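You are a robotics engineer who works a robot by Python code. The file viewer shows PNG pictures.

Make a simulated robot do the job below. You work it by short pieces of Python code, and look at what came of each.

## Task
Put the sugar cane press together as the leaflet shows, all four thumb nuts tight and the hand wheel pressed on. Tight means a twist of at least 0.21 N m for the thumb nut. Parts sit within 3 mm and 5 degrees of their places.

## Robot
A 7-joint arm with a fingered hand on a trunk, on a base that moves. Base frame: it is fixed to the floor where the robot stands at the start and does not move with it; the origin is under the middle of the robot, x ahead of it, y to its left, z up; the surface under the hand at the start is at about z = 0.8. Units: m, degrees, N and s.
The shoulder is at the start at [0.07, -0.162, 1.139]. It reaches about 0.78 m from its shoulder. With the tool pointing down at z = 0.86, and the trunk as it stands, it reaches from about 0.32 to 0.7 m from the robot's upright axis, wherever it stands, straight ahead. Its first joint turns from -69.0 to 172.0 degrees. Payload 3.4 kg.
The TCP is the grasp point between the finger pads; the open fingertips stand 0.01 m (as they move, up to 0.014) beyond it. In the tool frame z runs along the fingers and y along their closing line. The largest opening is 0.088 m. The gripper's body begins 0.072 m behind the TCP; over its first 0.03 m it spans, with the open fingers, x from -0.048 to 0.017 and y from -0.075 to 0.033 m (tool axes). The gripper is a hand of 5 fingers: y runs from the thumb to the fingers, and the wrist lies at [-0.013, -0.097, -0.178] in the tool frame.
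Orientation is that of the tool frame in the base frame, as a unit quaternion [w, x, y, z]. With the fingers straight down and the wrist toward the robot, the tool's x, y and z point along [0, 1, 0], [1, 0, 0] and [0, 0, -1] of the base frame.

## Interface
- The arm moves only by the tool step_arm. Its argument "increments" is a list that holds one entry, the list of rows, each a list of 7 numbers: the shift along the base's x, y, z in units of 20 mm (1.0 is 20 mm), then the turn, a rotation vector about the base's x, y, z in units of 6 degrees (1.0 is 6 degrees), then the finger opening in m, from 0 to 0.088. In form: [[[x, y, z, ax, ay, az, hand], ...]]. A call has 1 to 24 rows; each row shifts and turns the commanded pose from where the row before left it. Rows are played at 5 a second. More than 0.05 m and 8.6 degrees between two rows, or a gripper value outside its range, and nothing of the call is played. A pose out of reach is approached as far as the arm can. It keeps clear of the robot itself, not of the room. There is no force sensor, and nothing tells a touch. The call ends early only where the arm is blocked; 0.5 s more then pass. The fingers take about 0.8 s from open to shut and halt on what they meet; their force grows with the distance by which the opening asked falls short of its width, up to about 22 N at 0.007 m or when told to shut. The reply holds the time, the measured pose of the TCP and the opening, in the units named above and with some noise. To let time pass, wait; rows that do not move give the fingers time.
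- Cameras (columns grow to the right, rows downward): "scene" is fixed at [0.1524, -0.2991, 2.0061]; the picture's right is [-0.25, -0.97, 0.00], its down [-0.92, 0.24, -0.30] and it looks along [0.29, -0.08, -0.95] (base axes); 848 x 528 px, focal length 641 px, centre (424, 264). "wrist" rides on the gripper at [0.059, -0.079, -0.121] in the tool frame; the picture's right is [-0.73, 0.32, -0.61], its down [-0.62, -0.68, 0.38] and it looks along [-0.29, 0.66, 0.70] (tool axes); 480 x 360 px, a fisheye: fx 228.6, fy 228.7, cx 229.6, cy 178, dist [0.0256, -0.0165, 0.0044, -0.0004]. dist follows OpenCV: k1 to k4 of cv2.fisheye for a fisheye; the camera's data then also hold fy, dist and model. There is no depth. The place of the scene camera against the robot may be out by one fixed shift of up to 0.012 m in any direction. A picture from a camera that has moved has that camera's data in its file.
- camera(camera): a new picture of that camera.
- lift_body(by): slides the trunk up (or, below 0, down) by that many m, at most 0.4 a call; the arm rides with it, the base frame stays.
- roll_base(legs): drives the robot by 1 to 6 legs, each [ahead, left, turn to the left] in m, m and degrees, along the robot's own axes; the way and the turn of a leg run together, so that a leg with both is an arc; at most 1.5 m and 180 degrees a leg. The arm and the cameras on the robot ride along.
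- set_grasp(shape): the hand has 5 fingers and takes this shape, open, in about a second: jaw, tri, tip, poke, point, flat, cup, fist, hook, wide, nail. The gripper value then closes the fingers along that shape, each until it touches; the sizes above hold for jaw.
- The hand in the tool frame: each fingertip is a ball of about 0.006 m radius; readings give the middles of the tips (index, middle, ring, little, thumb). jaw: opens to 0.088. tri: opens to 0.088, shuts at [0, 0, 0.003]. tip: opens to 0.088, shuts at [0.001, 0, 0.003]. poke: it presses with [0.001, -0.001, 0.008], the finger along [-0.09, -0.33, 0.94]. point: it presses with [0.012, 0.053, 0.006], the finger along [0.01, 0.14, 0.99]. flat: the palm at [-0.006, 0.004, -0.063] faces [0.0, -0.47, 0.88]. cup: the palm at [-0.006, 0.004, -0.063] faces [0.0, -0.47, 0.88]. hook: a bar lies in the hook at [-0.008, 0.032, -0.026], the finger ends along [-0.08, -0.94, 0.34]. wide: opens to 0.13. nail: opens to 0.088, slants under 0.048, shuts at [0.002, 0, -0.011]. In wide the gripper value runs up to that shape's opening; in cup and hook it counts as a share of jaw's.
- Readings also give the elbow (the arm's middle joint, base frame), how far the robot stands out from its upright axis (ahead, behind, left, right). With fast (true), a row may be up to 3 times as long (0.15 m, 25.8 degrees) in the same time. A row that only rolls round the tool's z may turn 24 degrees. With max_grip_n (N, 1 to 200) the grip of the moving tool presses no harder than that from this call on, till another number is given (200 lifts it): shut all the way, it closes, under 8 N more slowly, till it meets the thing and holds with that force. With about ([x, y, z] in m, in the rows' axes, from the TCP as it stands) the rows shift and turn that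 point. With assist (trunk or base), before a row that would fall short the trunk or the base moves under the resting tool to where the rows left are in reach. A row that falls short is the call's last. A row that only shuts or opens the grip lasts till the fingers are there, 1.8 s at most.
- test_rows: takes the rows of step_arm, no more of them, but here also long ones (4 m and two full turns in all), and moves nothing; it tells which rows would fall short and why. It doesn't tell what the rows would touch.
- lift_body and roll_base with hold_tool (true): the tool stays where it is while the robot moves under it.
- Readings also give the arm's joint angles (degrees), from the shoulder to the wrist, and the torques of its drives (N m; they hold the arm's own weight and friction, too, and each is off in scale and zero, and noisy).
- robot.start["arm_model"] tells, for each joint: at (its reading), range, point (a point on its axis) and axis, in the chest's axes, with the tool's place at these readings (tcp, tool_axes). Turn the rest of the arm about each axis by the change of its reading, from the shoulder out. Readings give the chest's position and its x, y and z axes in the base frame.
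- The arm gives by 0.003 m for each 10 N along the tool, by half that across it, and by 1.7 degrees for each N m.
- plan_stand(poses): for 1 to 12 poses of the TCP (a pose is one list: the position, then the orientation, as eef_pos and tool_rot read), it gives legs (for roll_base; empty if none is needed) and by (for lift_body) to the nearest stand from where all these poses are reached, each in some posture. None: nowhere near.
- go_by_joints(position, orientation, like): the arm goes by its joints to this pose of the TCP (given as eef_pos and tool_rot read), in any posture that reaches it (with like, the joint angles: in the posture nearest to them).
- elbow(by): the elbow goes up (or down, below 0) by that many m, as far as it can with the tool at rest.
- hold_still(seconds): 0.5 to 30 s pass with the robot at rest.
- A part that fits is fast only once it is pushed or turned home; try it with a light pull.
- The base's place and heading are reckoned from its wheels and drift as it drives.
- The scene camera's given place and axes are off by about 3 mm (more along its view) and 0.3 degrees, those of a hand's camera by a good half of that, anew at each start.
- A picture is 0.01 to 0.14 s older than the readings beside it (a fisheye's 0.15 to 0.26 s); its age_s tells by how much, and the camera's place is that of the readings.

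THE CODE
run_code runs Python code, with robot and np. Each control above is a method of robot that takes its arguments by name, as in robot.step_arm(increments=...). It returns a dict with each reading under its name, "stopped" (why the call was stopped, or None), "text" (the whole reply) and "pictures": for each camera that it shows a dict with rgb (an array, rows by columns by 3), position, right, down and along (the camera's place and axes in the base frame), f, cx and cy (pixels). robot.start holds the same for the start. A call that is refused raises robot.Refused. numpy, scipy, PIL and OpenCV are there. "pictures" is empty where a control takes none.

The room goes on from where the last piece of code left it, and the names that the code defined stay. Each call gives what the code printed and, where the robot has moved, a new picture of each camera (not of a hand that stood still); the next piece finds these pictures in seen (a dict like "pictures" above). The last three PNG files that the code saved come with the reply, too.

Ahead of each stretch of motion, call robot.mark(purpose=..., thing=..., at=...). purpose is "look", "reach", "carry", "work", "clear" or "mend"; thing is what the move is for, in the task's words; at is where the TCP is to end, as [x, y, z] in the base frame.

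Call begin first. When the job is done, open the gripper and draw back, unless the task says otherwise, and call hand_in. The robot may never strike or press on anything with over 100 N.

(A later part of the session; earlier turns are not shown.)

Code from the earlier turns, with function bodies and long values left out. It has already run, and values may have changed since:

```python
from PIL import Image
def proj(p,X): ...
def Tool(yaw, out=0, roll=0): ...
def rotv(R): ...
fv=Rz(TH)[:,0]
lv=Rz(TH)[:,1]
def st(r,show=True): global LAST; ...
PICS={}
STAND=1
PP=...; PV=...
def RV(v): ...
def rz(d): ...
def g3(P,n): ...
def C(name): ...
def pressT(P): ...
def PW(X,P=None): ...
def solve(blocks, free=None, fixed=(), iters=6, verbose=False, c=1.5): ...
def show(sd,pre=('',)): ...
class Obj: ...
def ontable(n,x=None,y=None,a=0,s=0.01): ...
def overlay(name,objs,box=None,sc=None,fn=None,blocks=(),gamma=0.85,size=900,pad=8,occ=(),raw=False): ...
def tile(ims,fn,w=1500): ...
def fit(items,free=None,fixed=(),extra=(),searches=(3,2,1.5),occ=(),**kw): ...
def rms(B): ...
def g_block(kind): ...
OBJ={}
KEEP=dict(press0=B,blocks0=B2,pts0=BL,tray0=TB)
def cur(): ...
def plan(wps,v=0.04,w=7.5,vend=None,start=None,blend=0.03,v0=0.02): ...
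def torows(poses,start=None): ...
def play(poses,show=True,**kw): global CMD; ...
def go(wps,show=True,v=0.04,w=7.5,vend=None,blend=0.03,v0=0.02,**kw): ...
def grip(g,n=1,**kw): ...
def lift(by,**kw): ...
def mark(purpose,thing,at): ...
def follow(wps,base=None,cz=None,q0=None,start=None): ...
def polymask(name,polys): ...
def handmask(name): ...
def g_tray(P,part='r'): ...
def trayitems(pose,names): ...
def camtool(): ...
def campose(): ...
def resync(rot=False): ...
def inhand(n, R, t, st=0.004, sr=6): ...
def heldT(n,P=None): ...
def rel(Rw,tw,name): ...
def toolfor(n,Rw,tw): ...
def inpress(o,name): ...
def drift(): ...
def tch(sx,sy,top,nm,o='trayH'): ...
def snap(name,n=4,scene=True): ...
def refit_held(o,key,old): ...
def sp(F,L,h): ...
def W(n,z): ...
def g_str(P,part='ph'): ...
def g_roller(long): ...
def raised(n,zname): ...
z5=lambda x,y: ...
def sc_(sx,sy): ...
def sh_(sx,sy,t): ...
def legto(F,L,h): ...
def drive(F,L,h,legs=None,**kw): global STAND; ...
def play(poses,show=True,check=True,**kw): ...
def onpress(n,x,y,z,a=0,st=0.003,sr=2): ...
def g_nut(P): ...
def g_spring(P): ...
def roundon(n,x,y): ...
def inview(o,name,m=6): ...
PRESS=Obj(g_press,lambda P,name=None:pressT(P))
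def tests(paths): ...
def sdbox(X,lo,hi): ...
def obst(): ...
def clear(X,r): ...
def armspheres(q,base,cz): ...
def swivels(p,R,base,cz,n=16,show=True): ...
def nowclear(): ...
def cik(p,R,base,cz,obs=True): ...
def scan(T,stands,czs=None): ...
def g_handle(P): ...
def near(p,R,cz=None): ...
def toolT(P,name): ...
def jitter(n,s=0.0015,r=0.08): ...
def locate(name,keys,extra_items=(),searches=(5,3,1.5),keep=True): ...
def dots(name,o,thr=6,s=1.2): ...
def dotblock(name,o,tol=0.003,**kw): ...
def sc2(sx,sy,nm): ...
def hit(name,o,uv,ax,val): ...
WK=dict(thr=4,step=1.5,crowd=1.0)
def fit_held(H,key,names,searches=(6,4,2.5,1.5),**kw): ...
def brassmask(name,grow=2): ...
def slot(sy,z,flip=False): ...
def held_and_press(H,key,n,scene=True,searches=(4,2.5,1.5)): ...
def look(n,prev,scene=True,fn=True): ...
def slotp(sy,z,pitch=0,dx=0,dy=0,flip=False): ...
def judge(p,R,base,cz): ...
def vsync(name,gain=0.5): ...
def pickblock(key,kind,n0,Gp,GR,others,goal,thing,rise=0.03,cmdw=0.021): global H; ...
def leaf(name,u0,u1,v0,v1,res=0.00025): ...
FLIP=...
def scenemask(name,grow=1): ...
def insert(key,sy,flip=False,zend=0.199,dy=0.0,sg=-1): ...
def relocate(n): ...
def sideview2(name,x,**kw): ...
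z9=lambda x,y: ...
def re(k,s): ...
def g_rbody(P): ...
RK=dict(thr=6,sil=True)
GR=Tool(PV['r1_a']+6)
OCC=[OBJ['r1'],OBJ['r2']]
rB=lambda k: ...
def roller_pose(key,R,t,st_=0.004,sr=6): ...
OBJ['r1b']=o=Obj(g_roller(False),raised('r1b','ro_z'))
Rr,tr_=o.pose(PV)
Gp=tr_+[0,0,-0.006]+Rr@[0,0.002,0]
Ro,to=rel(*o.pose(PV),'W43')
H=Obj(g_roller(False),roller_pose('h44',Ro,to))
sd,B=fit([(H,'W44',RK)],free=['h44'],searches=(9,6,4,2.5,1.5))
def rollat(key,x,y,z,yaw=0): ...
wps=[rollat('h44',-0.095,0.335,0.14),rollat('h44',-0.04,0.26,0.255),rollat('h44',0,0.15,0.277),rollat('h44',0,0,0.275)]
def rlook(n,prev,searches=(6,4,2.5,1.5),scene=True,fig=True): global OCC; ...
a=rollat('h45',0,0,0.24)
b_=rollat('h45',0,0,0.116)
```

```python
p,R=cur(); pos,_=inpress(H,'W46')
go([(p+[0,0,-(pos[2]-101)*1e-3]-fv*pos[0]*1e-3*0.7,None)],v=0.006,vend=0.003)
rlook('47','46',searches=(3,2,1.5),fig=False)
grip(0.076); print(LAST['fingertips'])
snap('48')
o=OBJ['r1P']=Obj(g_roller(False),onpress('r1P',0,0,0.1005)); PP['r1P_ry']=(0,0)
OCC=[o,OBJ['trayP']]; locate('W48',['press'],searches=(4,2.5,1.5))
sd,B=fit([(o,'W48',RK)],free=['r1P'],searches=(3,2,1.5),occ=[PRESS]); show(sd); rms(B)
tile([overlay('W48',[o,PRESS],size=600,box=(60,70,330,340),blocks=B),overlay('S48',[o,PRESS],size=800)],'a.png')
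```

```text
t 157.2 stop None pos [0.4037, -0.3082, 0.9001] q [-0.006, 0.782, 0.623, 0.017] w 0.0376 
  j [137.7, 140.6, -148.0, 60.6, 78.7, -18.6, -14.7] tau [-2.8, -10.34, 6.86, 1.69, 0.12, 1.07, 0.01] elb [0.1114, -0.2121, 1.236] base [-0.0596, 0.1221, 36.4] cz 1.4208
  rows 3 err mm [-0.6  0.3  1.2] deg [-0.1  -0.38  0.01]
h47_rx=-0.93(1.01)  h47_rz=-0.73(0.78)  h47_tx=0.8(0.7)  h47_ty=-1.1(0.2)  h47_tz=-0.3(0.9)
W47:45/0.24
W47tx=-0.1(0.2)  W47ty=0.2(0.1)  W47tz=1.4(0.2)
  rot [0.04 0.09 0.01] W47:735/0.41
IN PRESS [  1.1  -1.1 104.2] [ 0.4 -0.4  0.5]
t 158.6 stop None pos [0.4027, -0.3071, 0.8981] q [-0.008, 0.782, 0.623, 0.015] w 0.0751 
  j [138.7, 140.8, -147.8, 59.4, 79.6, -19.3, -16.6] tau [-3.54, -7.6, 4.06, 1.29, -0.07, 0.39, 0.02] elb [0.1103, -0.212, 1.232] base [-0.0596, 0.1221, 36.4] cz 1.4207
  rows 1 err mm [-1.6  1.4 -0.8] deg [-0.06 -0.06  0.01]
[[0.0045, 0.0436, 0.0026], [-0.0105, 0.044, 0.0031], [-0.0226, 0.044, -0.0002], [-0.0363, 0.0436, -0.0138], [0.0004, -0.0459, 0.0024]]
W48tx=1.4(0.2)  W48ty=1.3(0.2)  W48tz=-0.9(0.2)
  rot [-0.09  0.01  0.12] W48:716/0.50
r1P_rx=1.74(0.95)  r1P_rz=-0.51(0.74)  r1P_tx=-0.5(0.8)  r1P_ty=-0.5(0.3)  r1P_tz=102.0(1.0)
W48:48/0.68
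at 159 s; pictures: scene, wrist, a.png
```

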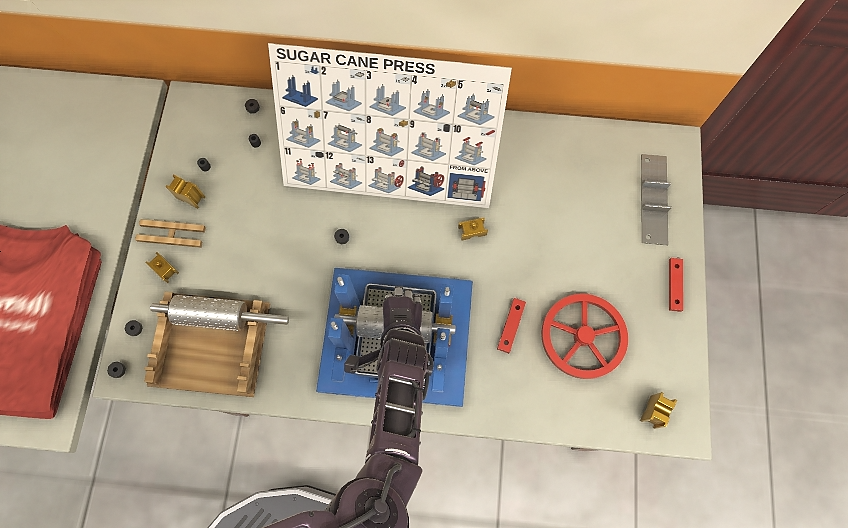

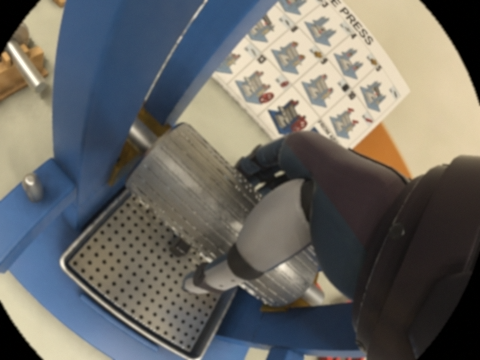

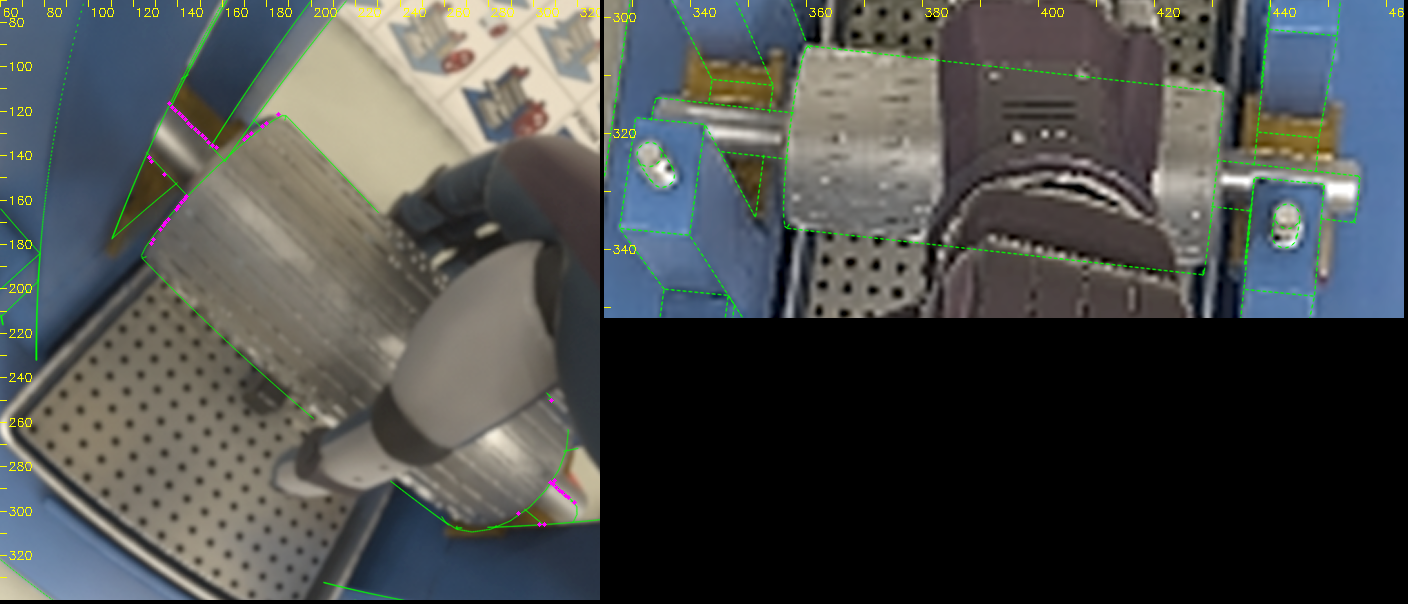

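```python
p,R=cur()
mark('clear','lower roller',PW([0,0,0.275]))
go([(p+[0,0,0.06],R,0.076),(PW([0,0,0.275]),R,0.076)],v0=0.008,vend=0.02)
Rb,tb=OBJ['mL'].pose(PV); yb=PV['mL_a']-90; GR=Tool(yb,0,-13); Gp=tb+[0,0,0.045]+Tool(yb)@[0.001,0,0]
mark('reach','middle bearing block',Gp)
print([judge(Gp,GR,sp(0.015,0.2,45),cz) for cz in(1.1,1.15,1.2,1.25)],[judge(PW([0,0.085,0.2]),Tool(-110,0,-13),sp(0.015,0.2,45),cz) for cz in(1.25,1.3,1.35)])
print([judge(cur()[0],cur()[1],sp(F,L,h),1.42) for F,L,h in((-0.05,0.15,40),(0.015,0.2,45))])
```

```text
t 160.4 stop None pos [0.3994, -0.3076, 1.0774] q [-0.008, 0.782, 0.623, 0.015] w 0.0745 
  j [100.6, 138.0, -121.8, 96.3, 66.5, -30.2, 21.4] tau [-4.31, -2.03, 5.45, 0.14, -0.1, 0.46, -0.04] elb [0.0642, -0.2669, 1.3634] base [-0.0596, 0.1221, 36.4] cz 1.4186
  rows 6 err mm [-2.3 -0.   0.7] deg [-0.06 -0.06  0.01]
[(15, 124, 124), (9, 124, 124), (16, 124, 124), (23, 124, 124)] [(18, 56, 56), (27, 56, 56), (25, 56, 56)]
[(25, 128, 128), None]
at 160 s; pictures: scene, wrist
```

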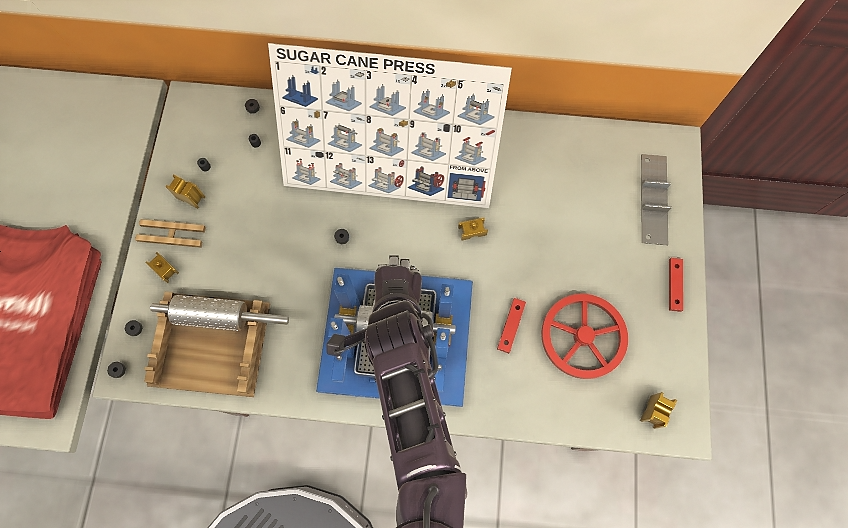

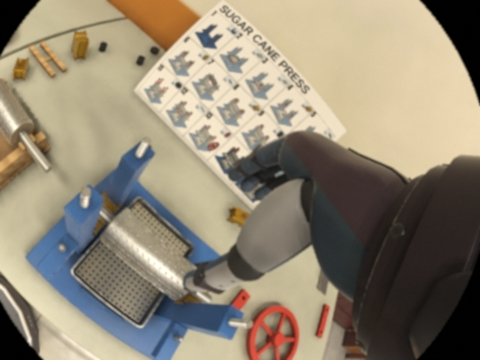

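```python
drive(0.015,0.2,45)
r=st(robot.set_grasp(shape='tri'),False); CMD[2]=0.088
tests([[(Gp+[0,0,0.225],GR,0.048)]])
go([(Gp+[0,0,0.225],GR,0.048)])
lift(-0.17); print(nowclear())
snap('49'); OCC=[]
locate('W49',['nB','sA','sB','tB'],[(OBJ['mL'],'W49',WK)],searches=(9,6,4,2.5,1.5))
R,t=toolT(PV,'W49'); print('tool-goal',((t-Gp)*1e3).round(1),near(Gp,GR))
overlay('W49',[OBJ['mL'],OBJ['sA'],OBJ['sB'],OBJ['nB']],box=(90,60,290,300),size=600,fn='a.png');
```

```text
t 162.4 stop None pos [0.6081, -0.1703, 1.0773] q [-0.008, 0.731, 0.682, 0.014] w 0.0745 
  j [100.5, 138.2, -121.6, 96.5, 66.5, -30.2, 21.3] tau [-5.43, -2.01, 5.33, 0.19, -0.12, 0.47, -0.07] elb [0.2723, -0.1865, 1.3633] base [0.0897, 0.184, 45.6] cz 1.418
resync mm [-5.9 -4.8  0.9] deg [ 0.02 -0.16 -0.17]
base F,L [0.018 0.203 0.   ] 45.4
9 every row is in reach
t 166.6 stop None pos [0.7872, 0.0328, 1.0709] q [0.046, 0.905, 0.41, -0.103] w 0.0473 
  j [103.9, 68.9, -147.0, 71.2, 68.6, -63.4, 98.9] tau [8.94, -2.03, 3.66, -2.07, -0.47, -0.21, -0.03] elb [0.5436, 0.0106, 1.4054] base [0.0897, 0.184, 45.6] cz 1.3968
  rows 9 err mm [ 3.4  2.1 -0.8] deg [ 0.08  0.02 -0.13]
t 169.1 stop None pos [0.7859, 0.0333, 0.9019] q [0.046, 0.905, 0.41, -0.103] w 0.0473 
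  j [103.6, 68.7, -147.1, 71.1, 68.7, -63.1, 99.1] tau [8.2, -3.07, 4.06, -2.21, -0.41, -0.19, -0.02] elb [0.5463, 0.0141, 1.235] base [0.0897, 0.184, 45.6] cz 1.2287
  cmd-meas mm [2.1 2.6 0.2]
182
W49tx=0.1(1.5)  W49ty=-0.3(1.5)  W49tz=-2.1(0.5)  st7a=0.23(0.12)  st7x=-2.3(1.5)  st7y=-5.1(2.1)
  rot [0.04 0.06 0.05] W49:55/0.96 W49:58/0.46 W49:8/1.38 W49:193/0.48
tool-goal [ 3.4  1.6 51.5] (array([  87.,   65., -139.,   62.,   70.,  -56.,  101.]), 7, array([124., 124., 124.]), array([0.547, 0.033, 1.198]))
at 169 s; pictures: scene, wrist, a.png
```

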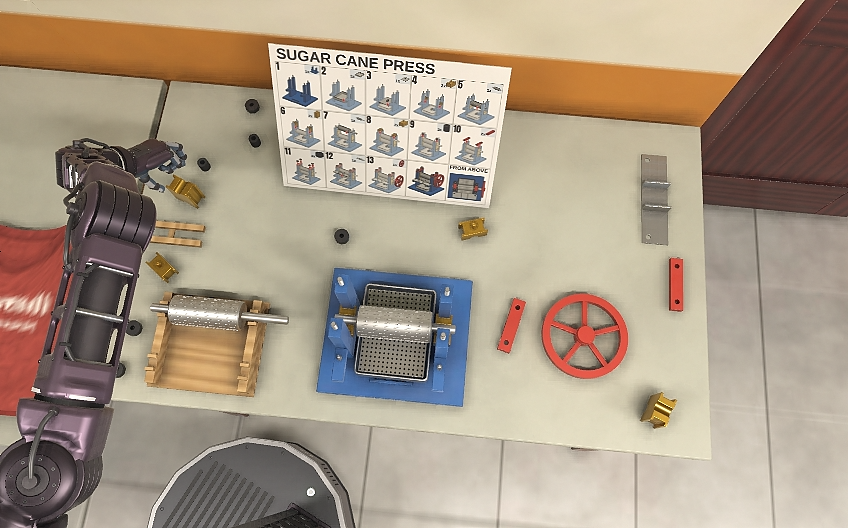

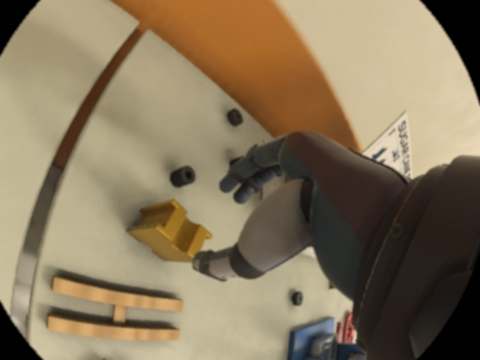

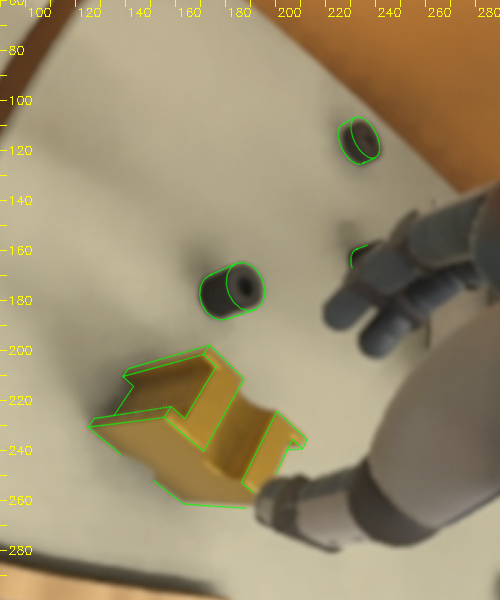

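```python
def pickblock(key,kind,n0,Gp,GR,others,goal,thing,rise=0.03,width=0.046):
    global H
    a,b_=str(n0),str(n0+1)
    go([(Gp+[0,0,0.028],GR,width),(Gp,GR,width)],v=0.02,vend=0.008,blend=0.01); print('clear',nowclear())
    snap(a,scene=False)
    locate('W'+a,others,[(OBJ[key],'W'+a,WK)],searches=(5,3,1.5))
    R,t=toolT(PV,'W'+a); print('tool-goal',((t-Gp)*1e3).round(1))
    Rb,tb=OBJ[key].pose(PV); Ro,to=rel(Rb,tb,'W'+a); print(to)
    assert np.abs(t-Gp).max()<0.0045
    vsync('W'+a)
    grip(0.0); print(LAST['fingertips']); assert LAST['gripper_width']>0.018
    mark('carry',thing,goal)
    go([(cur()[0]+[0,0,rise],None)],v=0.014,v0=0.005); print(LAST['fingertips'])
    snap(b_,scene=False); brassmask('W'+b_); to[1]=0
    H=Obj(g_block(kind),inhand('h'+b_,Ro,to,0.002,5)); B=fit_held(H,'h'+b_,['W'+b_])
    return overlay('W'+b_,[H],size=450,box=(130,160,260,285),gamma=0.6,blocks=B,fn='a.png')
vsync('W49',0.7)
pickblock('mL','m',50,Gp,GR,['nB','sA'],PW([0,0.085,0.19]),'middle bearing block');
```

```text
vsync mm [ 1.2  1.3 -3.5] deg [ 0.13  0.11 -0.04]
t 170.4 stop None pos [0.7838, 0.0328, 0.8483] q [0.049, 0.906, 0.406, -0.106] w 0.0464 
  j [89.3, 66.6, -137.4, 65.6, 67.8, -60.2, 100.9] tau [8.41, 0.04, 3.18, -2.38, -0.4, -0.18, -0.04] elb [0.5516, 0.0274, 1.1938] base [0.0897, 0.184, 45.6] cz 1.2171
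  rows 4 err mm [2.2 2.4 1.6] deg [-0.41  0.16 -0.1 ]
clear 129
W50tx=-1.2(0.2)  W50ty=-2.2(0.3)  W50tz=-2.8(0.4)
  rot [0.01 0.02 0.07] W50:49/1.35 W50:68/0.70 W50:177/0.22
tool-goal [ 0.8 -0.2 -0.7]
[ 0.009  -0.0007  0.0434]
vsync mm [ 0.8 -0.2 -0.7] deg [-0.3   0.35 -0.12]
t 172.1 stop None pos [0.784, 0.033, 0.8482] q [0.048, 0.906, 0.407, -0.106] w 0.0229 
  j [89.4, 66.6, -137.4, 65.7, 67.7, -60.2, 101.0] tau [8.61, 0.22, 3.43, -2.49, -0.41, -0.38, -0.02] elb [0.5516, 0.0274, 1.1938] base [0.0897, 0.184, 45.6] cz 1.217
  rows 1 err mm [2.  2.7 1.9] deg [-0.15  0.04  0.05]
[[0.0073, 0.0178, 0.0031], [-0.0085, 0.0176, 0.0032], [-0.0205, -0.0064, -0.0496], [-0.0298, -0.0068, -0.0549], [0.0, -0.0179, 0.0019]]
t 173.2 stop None pos [0.7833, 0.0328, 0.8792] q [0.048, 0.906, 0.407, -0.106] w 0.0207 
  j [89.0, 70.6, -129.4, 69.2, 63.1, -65.9, 98.9] tau [9.91, 0.17, 4.96, -2.75, -0.88, -0.52, -0.02] elb [0.5439, 0.009, 1.2088] base [0.0897, 0.184, 45.6] cz 1.2285
  rows 3 err mm [1.3 2.5 2.9] deg [-0.15  0.04  0.05]
[[0.0072, 0.0181, 0.0043], [-0.0069, 0.0177, 0.0027], [-0.0215, -0.0046, -0.0545], [-0.0312, -0.0048, -0.0586], [0.0, -0.0179, 0.0019]]
h51_rx=0.48(0.30)  h51_ry=-1.75(0.40)  h51_rz=1.13(0.39)  h51_tx=0.6(0.4)  h51_ty=1.1(0.3)  h51_tz=-0.4(0.6)
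W51:205/0.38
at 173 s; pictures: scene, wrist, a.png
```

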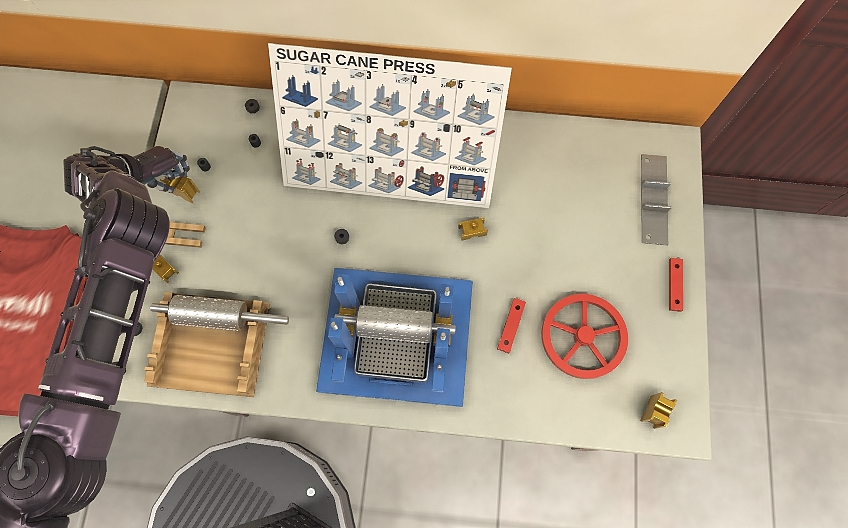

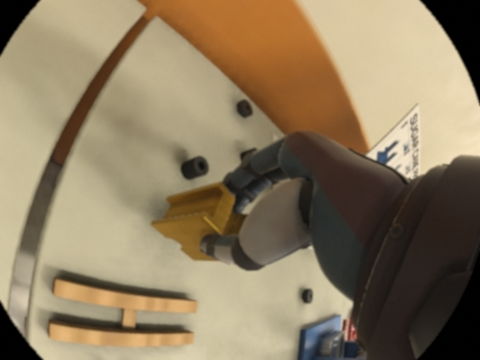

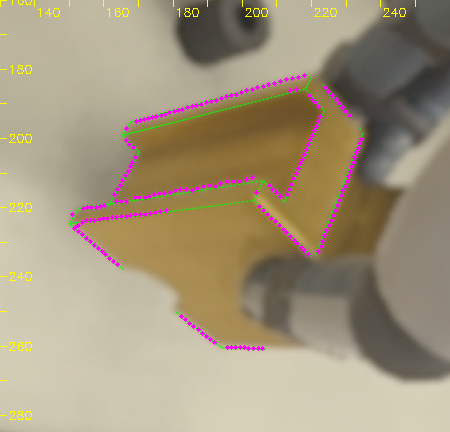

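```python
def carryblock(key,sy,liftby,flip=None,frac=0.5,z2=0.218):
    global FLIP
    p1,R1=toolfor(key,*slotp(sy,0.247,-4,dx=0.001))
    FLIP=bool(R1[:,1]@lv>0) if flip is None else flip
    p1,R1=toolfor(key,*slotp(sy,0.247,-4,dx=0.001,flip=FLIP)); p2,R2=toolfor(key,*slotp(sy,z2,-4,dx=0.001,flip=FLIP))
    if liftby: lift(liftby)
    p,R=cur(); mid=p+(p1-p)*frac; mid[2]=p1[2]+0.004; Rm=RV(rotv(R1@R.T)*0.7)@R
    go([(mid,Rm),(p1+[0,0,0.004],R1),(p2,R2)],v=0.03,vend=0.005,blend=0.012); print(nowclear())
carryblock('h51',1,0.11)
OCC=[H,OBJ['trayP'],OBJ['r1P']]
def look(n,prev,scene=True,fn=True,box=(130,160,260,280)):
    snap(n); brassmask('W'+n); scenemask('S'+n); refit_held(H,'h'+n,'h'+prev)
    fit([(H,'W'+n,WK)],free=['h'+n],occ=[PRESS],searches=(5,3))
    locate('W'+n,['press'],searches=(6,4,2.5,1.5)); B=held_and_press(H,'h'+n,n,scene,searches=(2.5,1.5))
    if fn:
        u=proj(C('S'+n),H.pose(PV,'W'+n)[1])
        tile([overlay('W'+n,[H,PRESS],box=box,size=620,gamma=0.7),overlay('S'+n,[H,PRESS],box=(u[0]-22,u[1]-26,u[0]+22,u[1]+26),size=520)],'a.png',1600)
    return B
look('52','51');
```

```text
t 175.1 stop None pos [0.7838, 0.0331, 0.986] q [0.049, 0.906, 0.407, -0.106] w 0.0207 
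  j [89.8, 71.0, -129.3, 69.7, 62.9, -66.7, 98.6] tau [10.44, 0.91, 4.78, -2.39, -0.99, -0.64, -0.06] elb [0.5434, 0.0055, 1.3157] base [0.0897, 0.184, 45.6] cz 1.3325
  cmd-meas mm [ 1.8  2.8 -0.3]
would fall short: row 3, 4, 5, 6, 7, 8, 9, 10, 11, 12, 13, 14, 15, 16 (row 3: joint 3, 6 at its end (1 is at the shoulder); short by 0.006 m and 1.0 degrees; another posture of the arm reaches the last pose; with assist the robot looks for a place from which the rows are in reach)
fingertips at the last pose, as now bent (base frame): [[0.426, -0.242, 1.061], [0.414, -0.237, 1.065], [0.419, -0.216, 1.125], [0.411, -0.211, 1.13], [0.433, -0.207, 1.064]]
Traceback (most recent call last):
  File "code88", line 10, in <module>
    carryblock('h51',1,0.11)
    ~~~~~~~~~~^^^^^^^^^^^^^^
  File "code88", line 9, in carryblock
    go([(mid,Rm),(p1+[0,0,0.004],R1),(p2,R2)],v=0.03,vend=0.005,blend=0.012); print(nowclear())
    ~~^^^^^^^^^^^^^^^^^^^^^^^^^^^^^^^^^^^^^^^^^^^^^^^^^^^^^^^^^^^^^^^^^^^^^^
  File "code34", line 8, in play
    if not t.startswith('every row'): print(t); raise RuntimeError('would fall short')
                                                ^^^^^^^^^^^^^^^^^^^^^^^^^^^^^^^^^^^^^^
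RuntimeError: would fall short
at 175 s; pictures: scene, wrist
```

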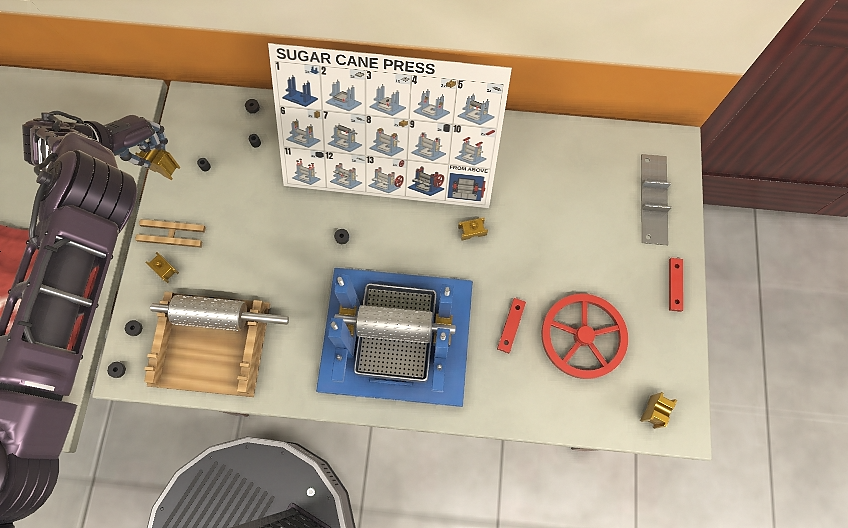

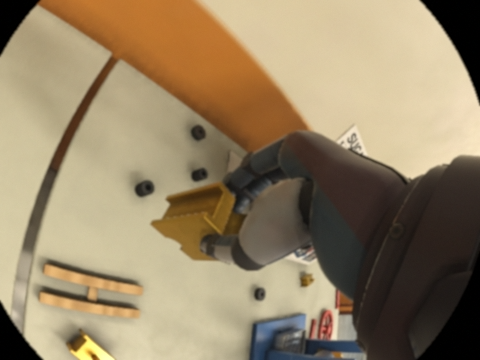

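```python
def ok(wps,**kw):
    ps=plan(wps,**kw); k=int(np.ceil(len(ps)/24)); sub=ps[k-1::k] if k>1 else ps
    if sub[-1] is not ps[-1]: sub=sub[:23]+[ps[-1]]
    t=robot.test_rows(increments=[torows(sub)])['text']; return t.startswith('every row'),t.split('\n')[0][:200]
def carryblock(key,sy,liftby,flip=None,z2=0.218):
    global FLIP
    p1,R1=toolfor(key,*slotp(sy,0.247,-4,dx=0.001))
    FLIP=bool(R1[:,1]@lv>0) if flip is None else flip
    p1,R1=toolfor(key,*slotp(sy,0.247,-4,dx=0.001,flip=FLIP)); p2,R2=toolfor(key,*slotp(sy,z2,-4,dx=0.001,flip=FLIP))
    if liftby: lift(liftby)
    p,R=cur(); D=np.linalg.norm((p1-p)[:2])
    for rf in(0.7,0.5,0.3,0.15,0.9):
        frac=1-0.12/D; mid=p+(p1-p)*frac; mid[2]=p1[2]+0.004; Rm=RV(rotv(R1@R.T)*rf)@R; wps=[(mid,Rm),(p1+[0,0,0.004],R1),(p2,R2)]
        good,t=ok(wps,v=0.03,vend=0.005,blend=0.012); print(rf,t)
        if good: go(wps,v=0.03,vend=0.005,blend=0.012); print(nowclear()); return
    raise RuntimeError('no way')
def look(n,prev,scene=True,fn=True,box=(130,160,260,280)):
    snap(n); brassmask('W'+n); scenemask('S'+n); refit_held(H,'h'+n,'h'+prev)
    fit([(H,'W'+n,WK)],free=['h'+n],occ=[PRESS],searches=(5,3))
    locate('W'+n,['press'],searches=(6,4,2.5,1.5)); B=held_and_press(H,'h'+n,n,scene,searches=(2.5,1.5))
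    if fn:
        u=proj(C('S'+n),H.pose(PV,'W'+n)[1])
        tile([overlay('W'+n,[H,PRESS],box=box,size=620,gamma=0.7),overlay('S'+n,[H,PRESS],box=(u[0]-22,u[1]-26,u[0]+22,u[1]+26),size=520)],'a.png',1600)
    return B
carryblock('h51',1,0)
OCC=[H,OBJ['trayP'],OBJ['r1P']]
look('52','51');
```

```text
0.7 would fall short: row 4, 5, 6, 7, 8, 9, 10, 11, 12, 13, 14, 15, 16 (row 4: joint 3, 6 at its end (1 is at the shoulder); short by 0.024 m and 4.0 degrees; another posture of the arm reaches the last p
0.5 would fall short: row 4, 5, 6, 7, 8, 9, 10, 11, 12, 13, 14, 15, 16 (row 4: joint 3, 6 at its end (1 is at the shoulder); short by 0.021 m and 2.0 degrees; another posture of the arm reaches the last p
0.3 every row is in reach
t 181.3 stop None pos [0.4268, -0.2223, 1.0676] q [-0.015, 0.978, -0.186, -0.097] w 0.0208 
  j [33.5, 129.8, -104.6, 115.6, 82.0, -58.3, 143.3] tau [-4.18, 11.39, 2.45, -1.97, -0.36, -1.07, 0.03] elb [0.3637, -0.1321, 1.477] base [0.0897, 0.184, 45.6] cz 1.3366
  rows 21 err mm [0.6 3.7 3.2] deg [-0.02  0.06  0.24]
123
W52tx=-2.7(0.3)  W52ty=3.2(0.3)  W52tz=-1.1(0.4)
  rot [ 0.2  -0.06  0.05] W52:451/0.68
W52tx=-4.8(0.3)  W52ty=3.4(0.3)  W52tz=-1.8(0.4)  h52_rx=0.67(0.26)  h52_ry=-1.53(0.31)  h52_rz=0.26(0.36)  h52_tx=0.1(0.3)  h52_ty=0.1(0.2)  h52_tz=-1.5(0.4)
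W52:200/0.43 W52:567/0.59 S52:24/0.38
IN PRESS [ -4.8  90.8 218.6] [ 0.6 -5.5  0.2]
at 181 s; pictures: scene, wrist, a.png
```

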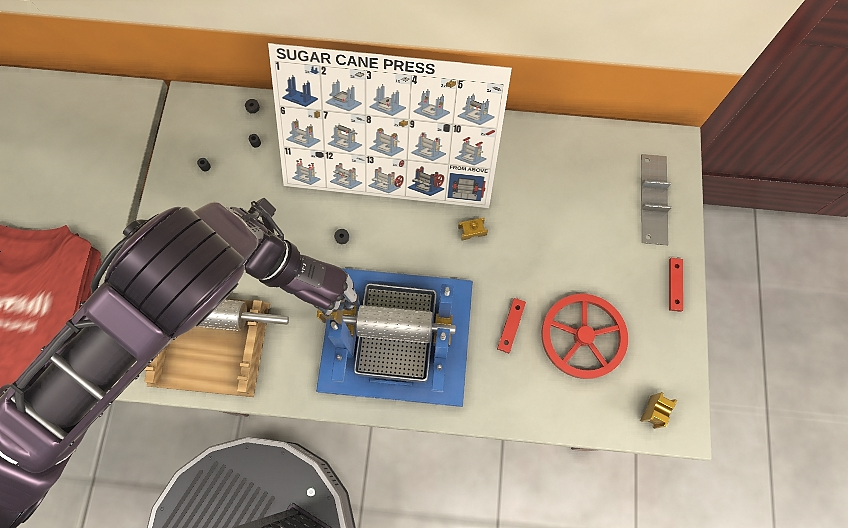

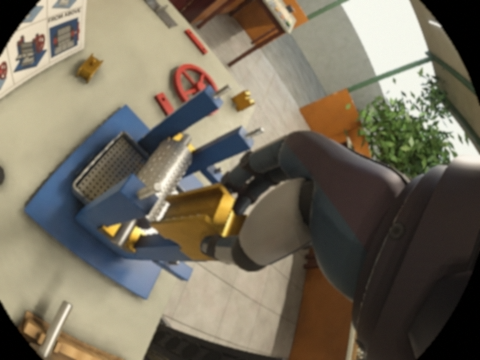

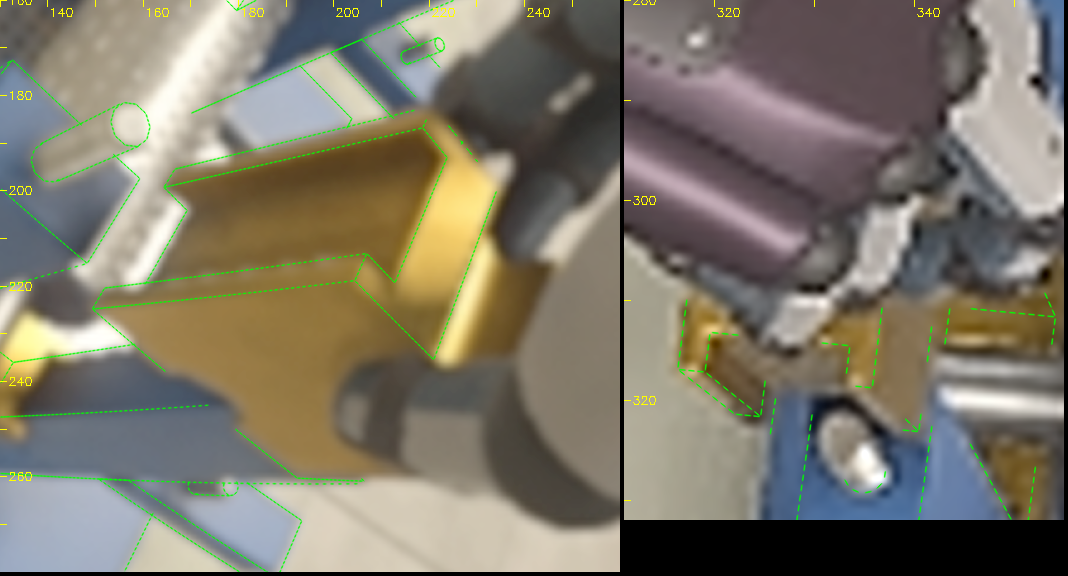

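```python
def restand():
    bl=[f for k,v in KEEP.items() if k.startswith('locW') and PICS[k[3:]]['stand']==STAND for f in v]
    ns=[k[3:] for k in KEEP if k.startswith('locW') and PICS[k[3:]]['stand']==STAND]
    sd=solve(bl,free=['st%d'%STAND]+[n+x for n in ns for x in'tr'],iters=3); show(sd,('st',)); print({n:(g3(PV,n+'t')*1e3).round(1).tolist() for n in ns})
locate('W52',['press'],searches=(2,1.5)); restand(); B=held_and_press(H,'h52','52',searches=(1.5,))
vsync('W52',0.75)
go([toolfor('h52',*slotp(1,0.2145,-5,dx=0.001,flip=FLIP))],v=0.005,vend=0.003)
look('53','52');
```

```text
W52tx=-4.6(0.3)  W52ty=3.5(0.3)  W52tz=-1.6(0.4)
  rot [ 0.22 -0.03 -0.14] W52:569/0.59
st7a=-0.04(0.07)  st7x=-3.2(0.9)  st7y=-1.8(1.1)
{'W49': [1.6, -0.2, -1.9], 'W50': [0.3, -1.9, -2.5], 'W52': [-1.9, 2.0, -1.6]}
W52tx=-2.0(0.3)  W52ty=2.0(0.3)  W52tz=-1.7(0.4)  h52_rx=0.72(0.26)  h52_ry=-1.61(0.31)  h52_rz=0.24(0.36)  h52_tx=0.0(0.3)  h52_ty=0.0(0.2)  h52_tz=-1.7(0.4)
W52:201/0.47 W52:568/0.51 S52:23/0.31
IN PRESS [ -4.8  90.8 218.4] [ 0.6 -5.6  0.1]
vsync mm [-0.7  5.9  2.2] deg [-0.09  0.07  0.08]
t 182.2 stop None pos [0.4312, -0.2294, 1.0619] q [-0.011, 0.977, -0.186, -0.103] w 0.0209 
  j [33.5, 128.3, -104.9, 113.1, 82.9, -58.5, 141.9] tau [-3.1, 11.8, 2.14, -2.31, -0.37, -0.88, -0.03] elb [0.3721, -0.1325, 1.4767] base [0.0897, 0.184, 45.6] cz 1.3366
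  rows 2 err mm [ 1.7 -2.1 -0.7] deg [0.11 0.02 0.3 ]
W53tx=-0.9(0.3)  W53ty=2.7(0.3)  W53tz=0.4(0.4)
  rot [ 0.12 -0.01 -0.11] W53:565/0.46
W53tx=-1.0(0.3)  W53ty=2.6(0.2)  W53tz=0.3(0.3)  h53_rx=-0.76(0.27)  h53_ry=-0.48(0.29)  h53_rz=-0.91(0.30)  h53_tx=0.9(0.3)  h53_ty=-0.5(0.2)  h53_tz=0.0(0.4)
W53:201/0.38 W53:571/0.48 S53:37/0.73
IN PRESS [  2.6  87.1 214.1] [-0.6 -5.5 -0.8]
at 182 s; pictures: scene, wrist, a.png
```

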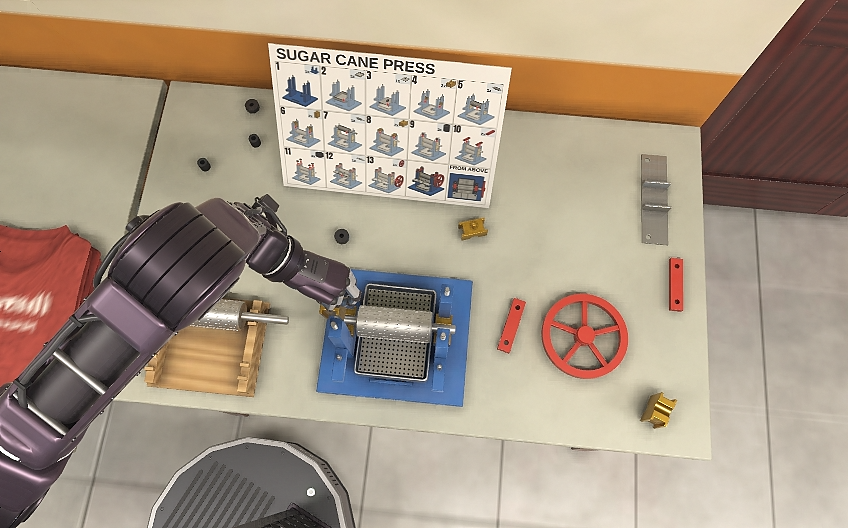

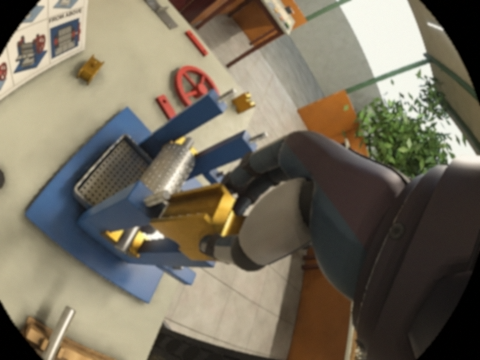

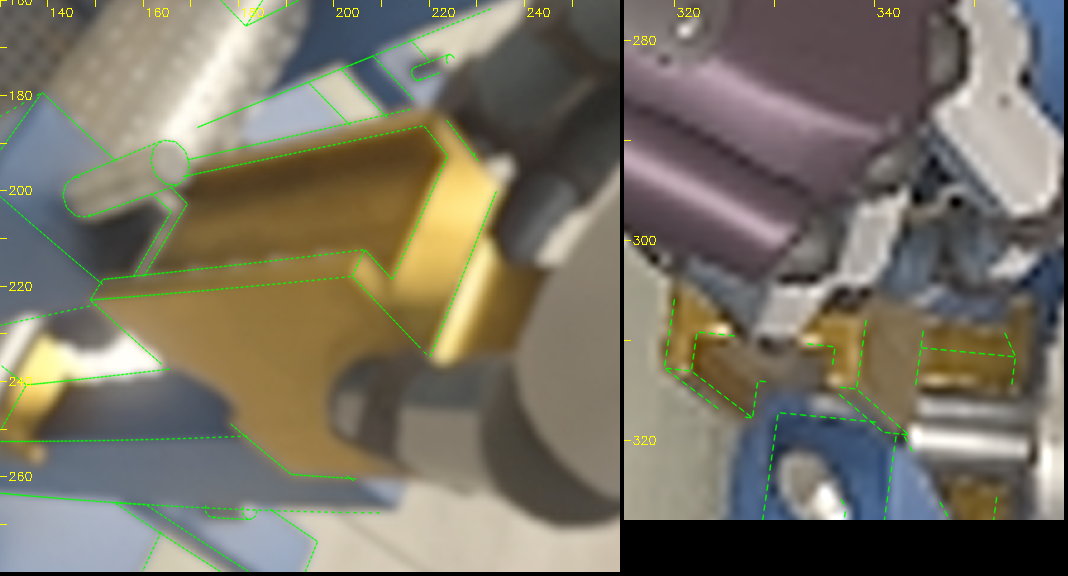

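```python
vsync('W53',1.0)
def dip(key,sy,dy=0.0,sg=-1):
    ps=[]; s=tuple(CMD)
    for z_,v in((0.2122,0.004),(0.2075,0.003)):
        ps+=plan([toolfor(key,*slotp(sy,z_,5.5*sg,dx=-0.0012*sg,dy=dy,flip=FLIP))],v=v,w=4,vend=v,start=s); s=ps[-1]
    return play(ps)
dip('h53',1)
look('54','53',box=(135,175,215,255));
```

```text
vsync mm [ 1.6  2.2 -0.5] deg [ 0.09 -0.09  0.16]
t 183.1 stop None pos [0.4286, -0.23, 1.0568] q [-0.016, 0.978, -0.181, -0.102] w 0.0211 
  j [34.0, 127.7, -106.5, 112.8, 82.1, -56.8, 141.8] tau [-3.52, 10.95, 1.73, -2.42, -0.44, -1.01, 0.02] elb [0.371, -0.1355, 1.471] base [0.0897, 0.184, 45.6] cz 1.3365
  rows 3 err mm [-0.3 -2.9  1.3] deg [ 0.08  0.03 -0.16]
W54tx=-1.0(0.3)  W54ty=3.1(0.3)  W54tz=1.4(0.4)
  rot [ 0.07  0.05 -0.06] W54:555/0.51
W54tx=-1.1(0.3)  W54ty=3.1(0.2)  W54tz=1.3(0.3)  h54_rx=0.13(0.26)  h54_ry=0.21(0.29)  h54_rz=-0.45(0.30)  h54_tx=-0.6(0.3)  h54_ty=-0.2(0.2)  h54_tz=-0.5(0.4)
W54:204/0.39 W54:564/0.52 S54:32/0.49
IN PRESS [  0.5  84.5 208.9] [ 0.1 -5.3 -0.8]
at 183 s; pictures: scene, wrist, a.png
```

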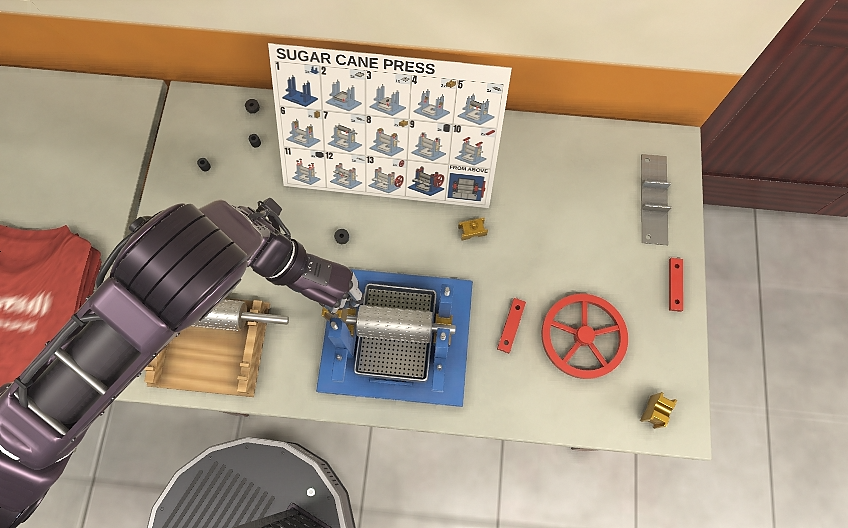

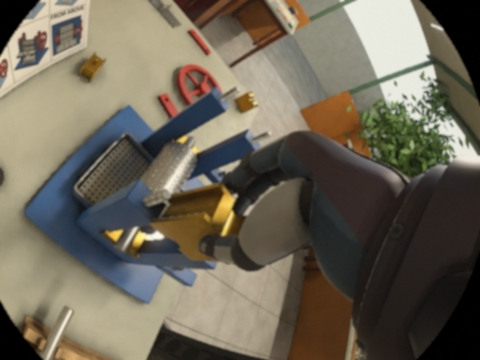

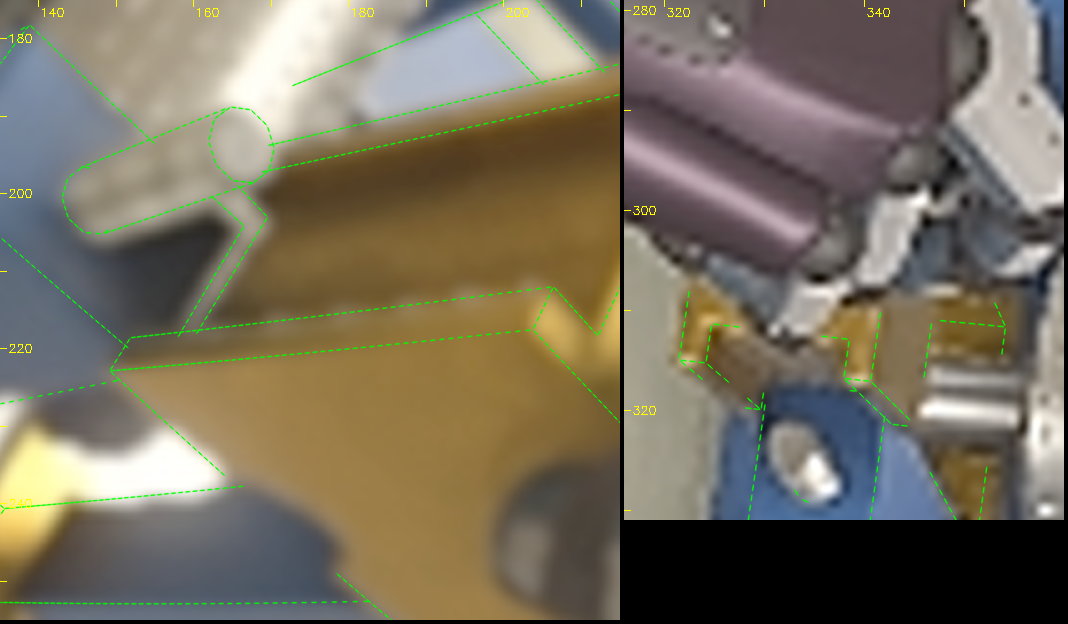

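```python
import types
names=[k for k,v in list(globals().items()) if isinstance(v,types.FunctionType)]
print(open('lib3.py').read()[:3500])
Image.fromarray(PICS['S54']['rgb']).resize((1696,1056),Image.LANCZOS).save('b.png')
Image.fromarray(PICS['W54']['rgb']).resize((1200,900),Image.LANCZOS).save('c.png')
```

```text
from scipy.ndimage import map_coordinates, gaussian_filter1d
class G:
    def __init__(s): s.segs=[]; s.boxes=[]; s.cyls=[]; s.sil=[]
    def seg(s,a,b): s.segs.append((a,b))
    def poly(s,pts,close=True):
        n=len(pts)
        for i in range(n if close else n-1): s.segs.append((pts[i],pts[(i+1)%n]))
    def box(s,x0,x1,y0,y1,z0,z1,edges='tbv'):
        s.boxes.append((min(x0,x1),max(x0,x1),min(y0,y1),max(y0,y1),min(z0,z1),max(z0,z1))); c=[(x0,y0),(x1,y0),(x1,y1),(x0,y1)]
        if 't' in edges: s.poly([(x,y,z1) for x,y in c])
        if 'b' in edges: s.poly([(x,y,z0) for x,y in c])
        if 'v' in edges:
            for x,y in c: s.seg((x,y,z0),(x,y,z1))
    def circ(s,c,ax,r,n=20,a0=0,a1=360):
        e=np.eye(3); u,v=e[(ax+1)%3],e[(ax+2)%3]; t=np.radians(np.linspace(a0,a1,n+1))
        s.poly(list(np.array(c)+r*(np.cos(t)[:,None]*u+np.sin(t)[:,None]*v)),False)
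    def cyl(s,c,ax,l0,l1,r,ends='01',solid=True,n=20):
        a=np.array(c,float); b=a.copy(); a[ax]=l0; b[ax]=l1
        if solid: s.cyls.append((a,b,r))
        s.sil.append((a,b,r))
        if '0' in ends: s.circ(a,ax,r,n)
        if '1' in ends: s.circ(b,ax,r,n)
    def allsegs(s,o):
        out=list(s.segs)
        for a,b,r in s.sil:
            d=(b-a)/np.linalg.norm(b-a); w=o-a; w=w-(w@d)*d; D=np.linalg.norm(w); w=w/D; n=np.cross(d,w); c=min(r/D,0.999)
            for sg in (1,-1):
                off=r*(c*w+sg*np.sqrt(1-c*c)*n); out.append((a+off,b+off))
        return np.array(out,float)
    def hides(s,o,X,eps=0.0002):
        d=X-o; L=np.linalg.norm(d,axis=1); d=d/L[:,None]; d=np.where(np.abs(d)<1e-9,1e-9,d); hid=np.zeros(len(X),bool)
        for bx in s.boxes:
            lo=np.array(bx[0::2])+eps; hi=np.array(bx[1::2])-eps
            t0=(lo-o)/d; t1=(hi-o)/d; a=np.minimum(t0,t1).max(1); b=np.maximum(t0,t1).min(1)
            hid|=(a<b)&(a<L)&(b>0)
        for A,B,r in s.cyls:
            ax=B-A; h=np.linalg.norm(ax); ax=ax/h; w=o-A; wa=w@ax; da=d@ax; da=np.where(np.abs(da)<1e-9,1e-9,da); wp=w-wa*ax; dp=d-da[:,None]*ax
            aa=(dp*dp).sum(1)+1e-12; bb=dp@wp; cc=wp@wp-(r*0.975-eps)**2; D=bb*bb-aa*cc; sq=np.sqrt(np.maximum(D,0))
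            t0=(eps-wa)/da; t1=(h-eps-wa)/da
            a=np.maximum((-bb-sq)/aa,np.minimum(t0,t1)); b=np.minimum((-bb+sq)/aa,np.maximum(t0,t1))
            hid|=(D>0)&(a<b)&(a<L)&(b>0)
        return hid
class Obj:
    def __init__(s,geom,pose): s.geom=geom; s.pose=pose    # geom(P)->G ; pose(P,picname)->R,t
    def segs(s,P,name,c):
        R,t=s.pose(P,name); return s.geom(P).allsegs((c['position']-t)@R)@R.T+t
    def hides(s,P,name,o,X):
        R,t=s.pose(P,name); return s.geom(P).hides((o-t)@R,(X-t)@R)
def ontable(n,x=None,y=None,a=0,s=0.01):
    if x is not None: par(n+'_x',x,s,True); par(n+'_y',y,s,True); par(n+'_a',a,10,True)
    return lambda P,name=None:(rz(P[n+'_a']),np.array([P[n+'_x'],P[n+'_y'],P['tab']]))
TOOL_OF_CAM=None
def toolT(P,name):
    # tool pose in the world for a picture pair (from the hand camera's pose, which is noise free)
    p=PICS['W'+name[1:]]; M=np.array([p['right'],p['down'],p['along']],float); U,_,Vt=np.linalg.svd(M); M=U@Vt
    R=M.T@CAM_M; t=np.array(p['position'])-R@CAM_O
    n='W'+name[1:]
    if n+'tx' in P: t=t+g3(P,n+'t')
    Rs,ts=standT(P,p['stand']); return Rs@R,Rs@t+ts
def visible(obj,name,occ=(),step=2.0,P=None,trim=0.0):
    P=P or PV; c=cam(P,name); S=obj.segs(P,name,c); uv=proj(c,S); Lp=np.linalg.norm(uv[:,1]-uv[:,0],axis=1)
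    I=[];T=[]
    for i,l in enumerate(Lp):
at 183 s; pictures: b.png, c.png
```

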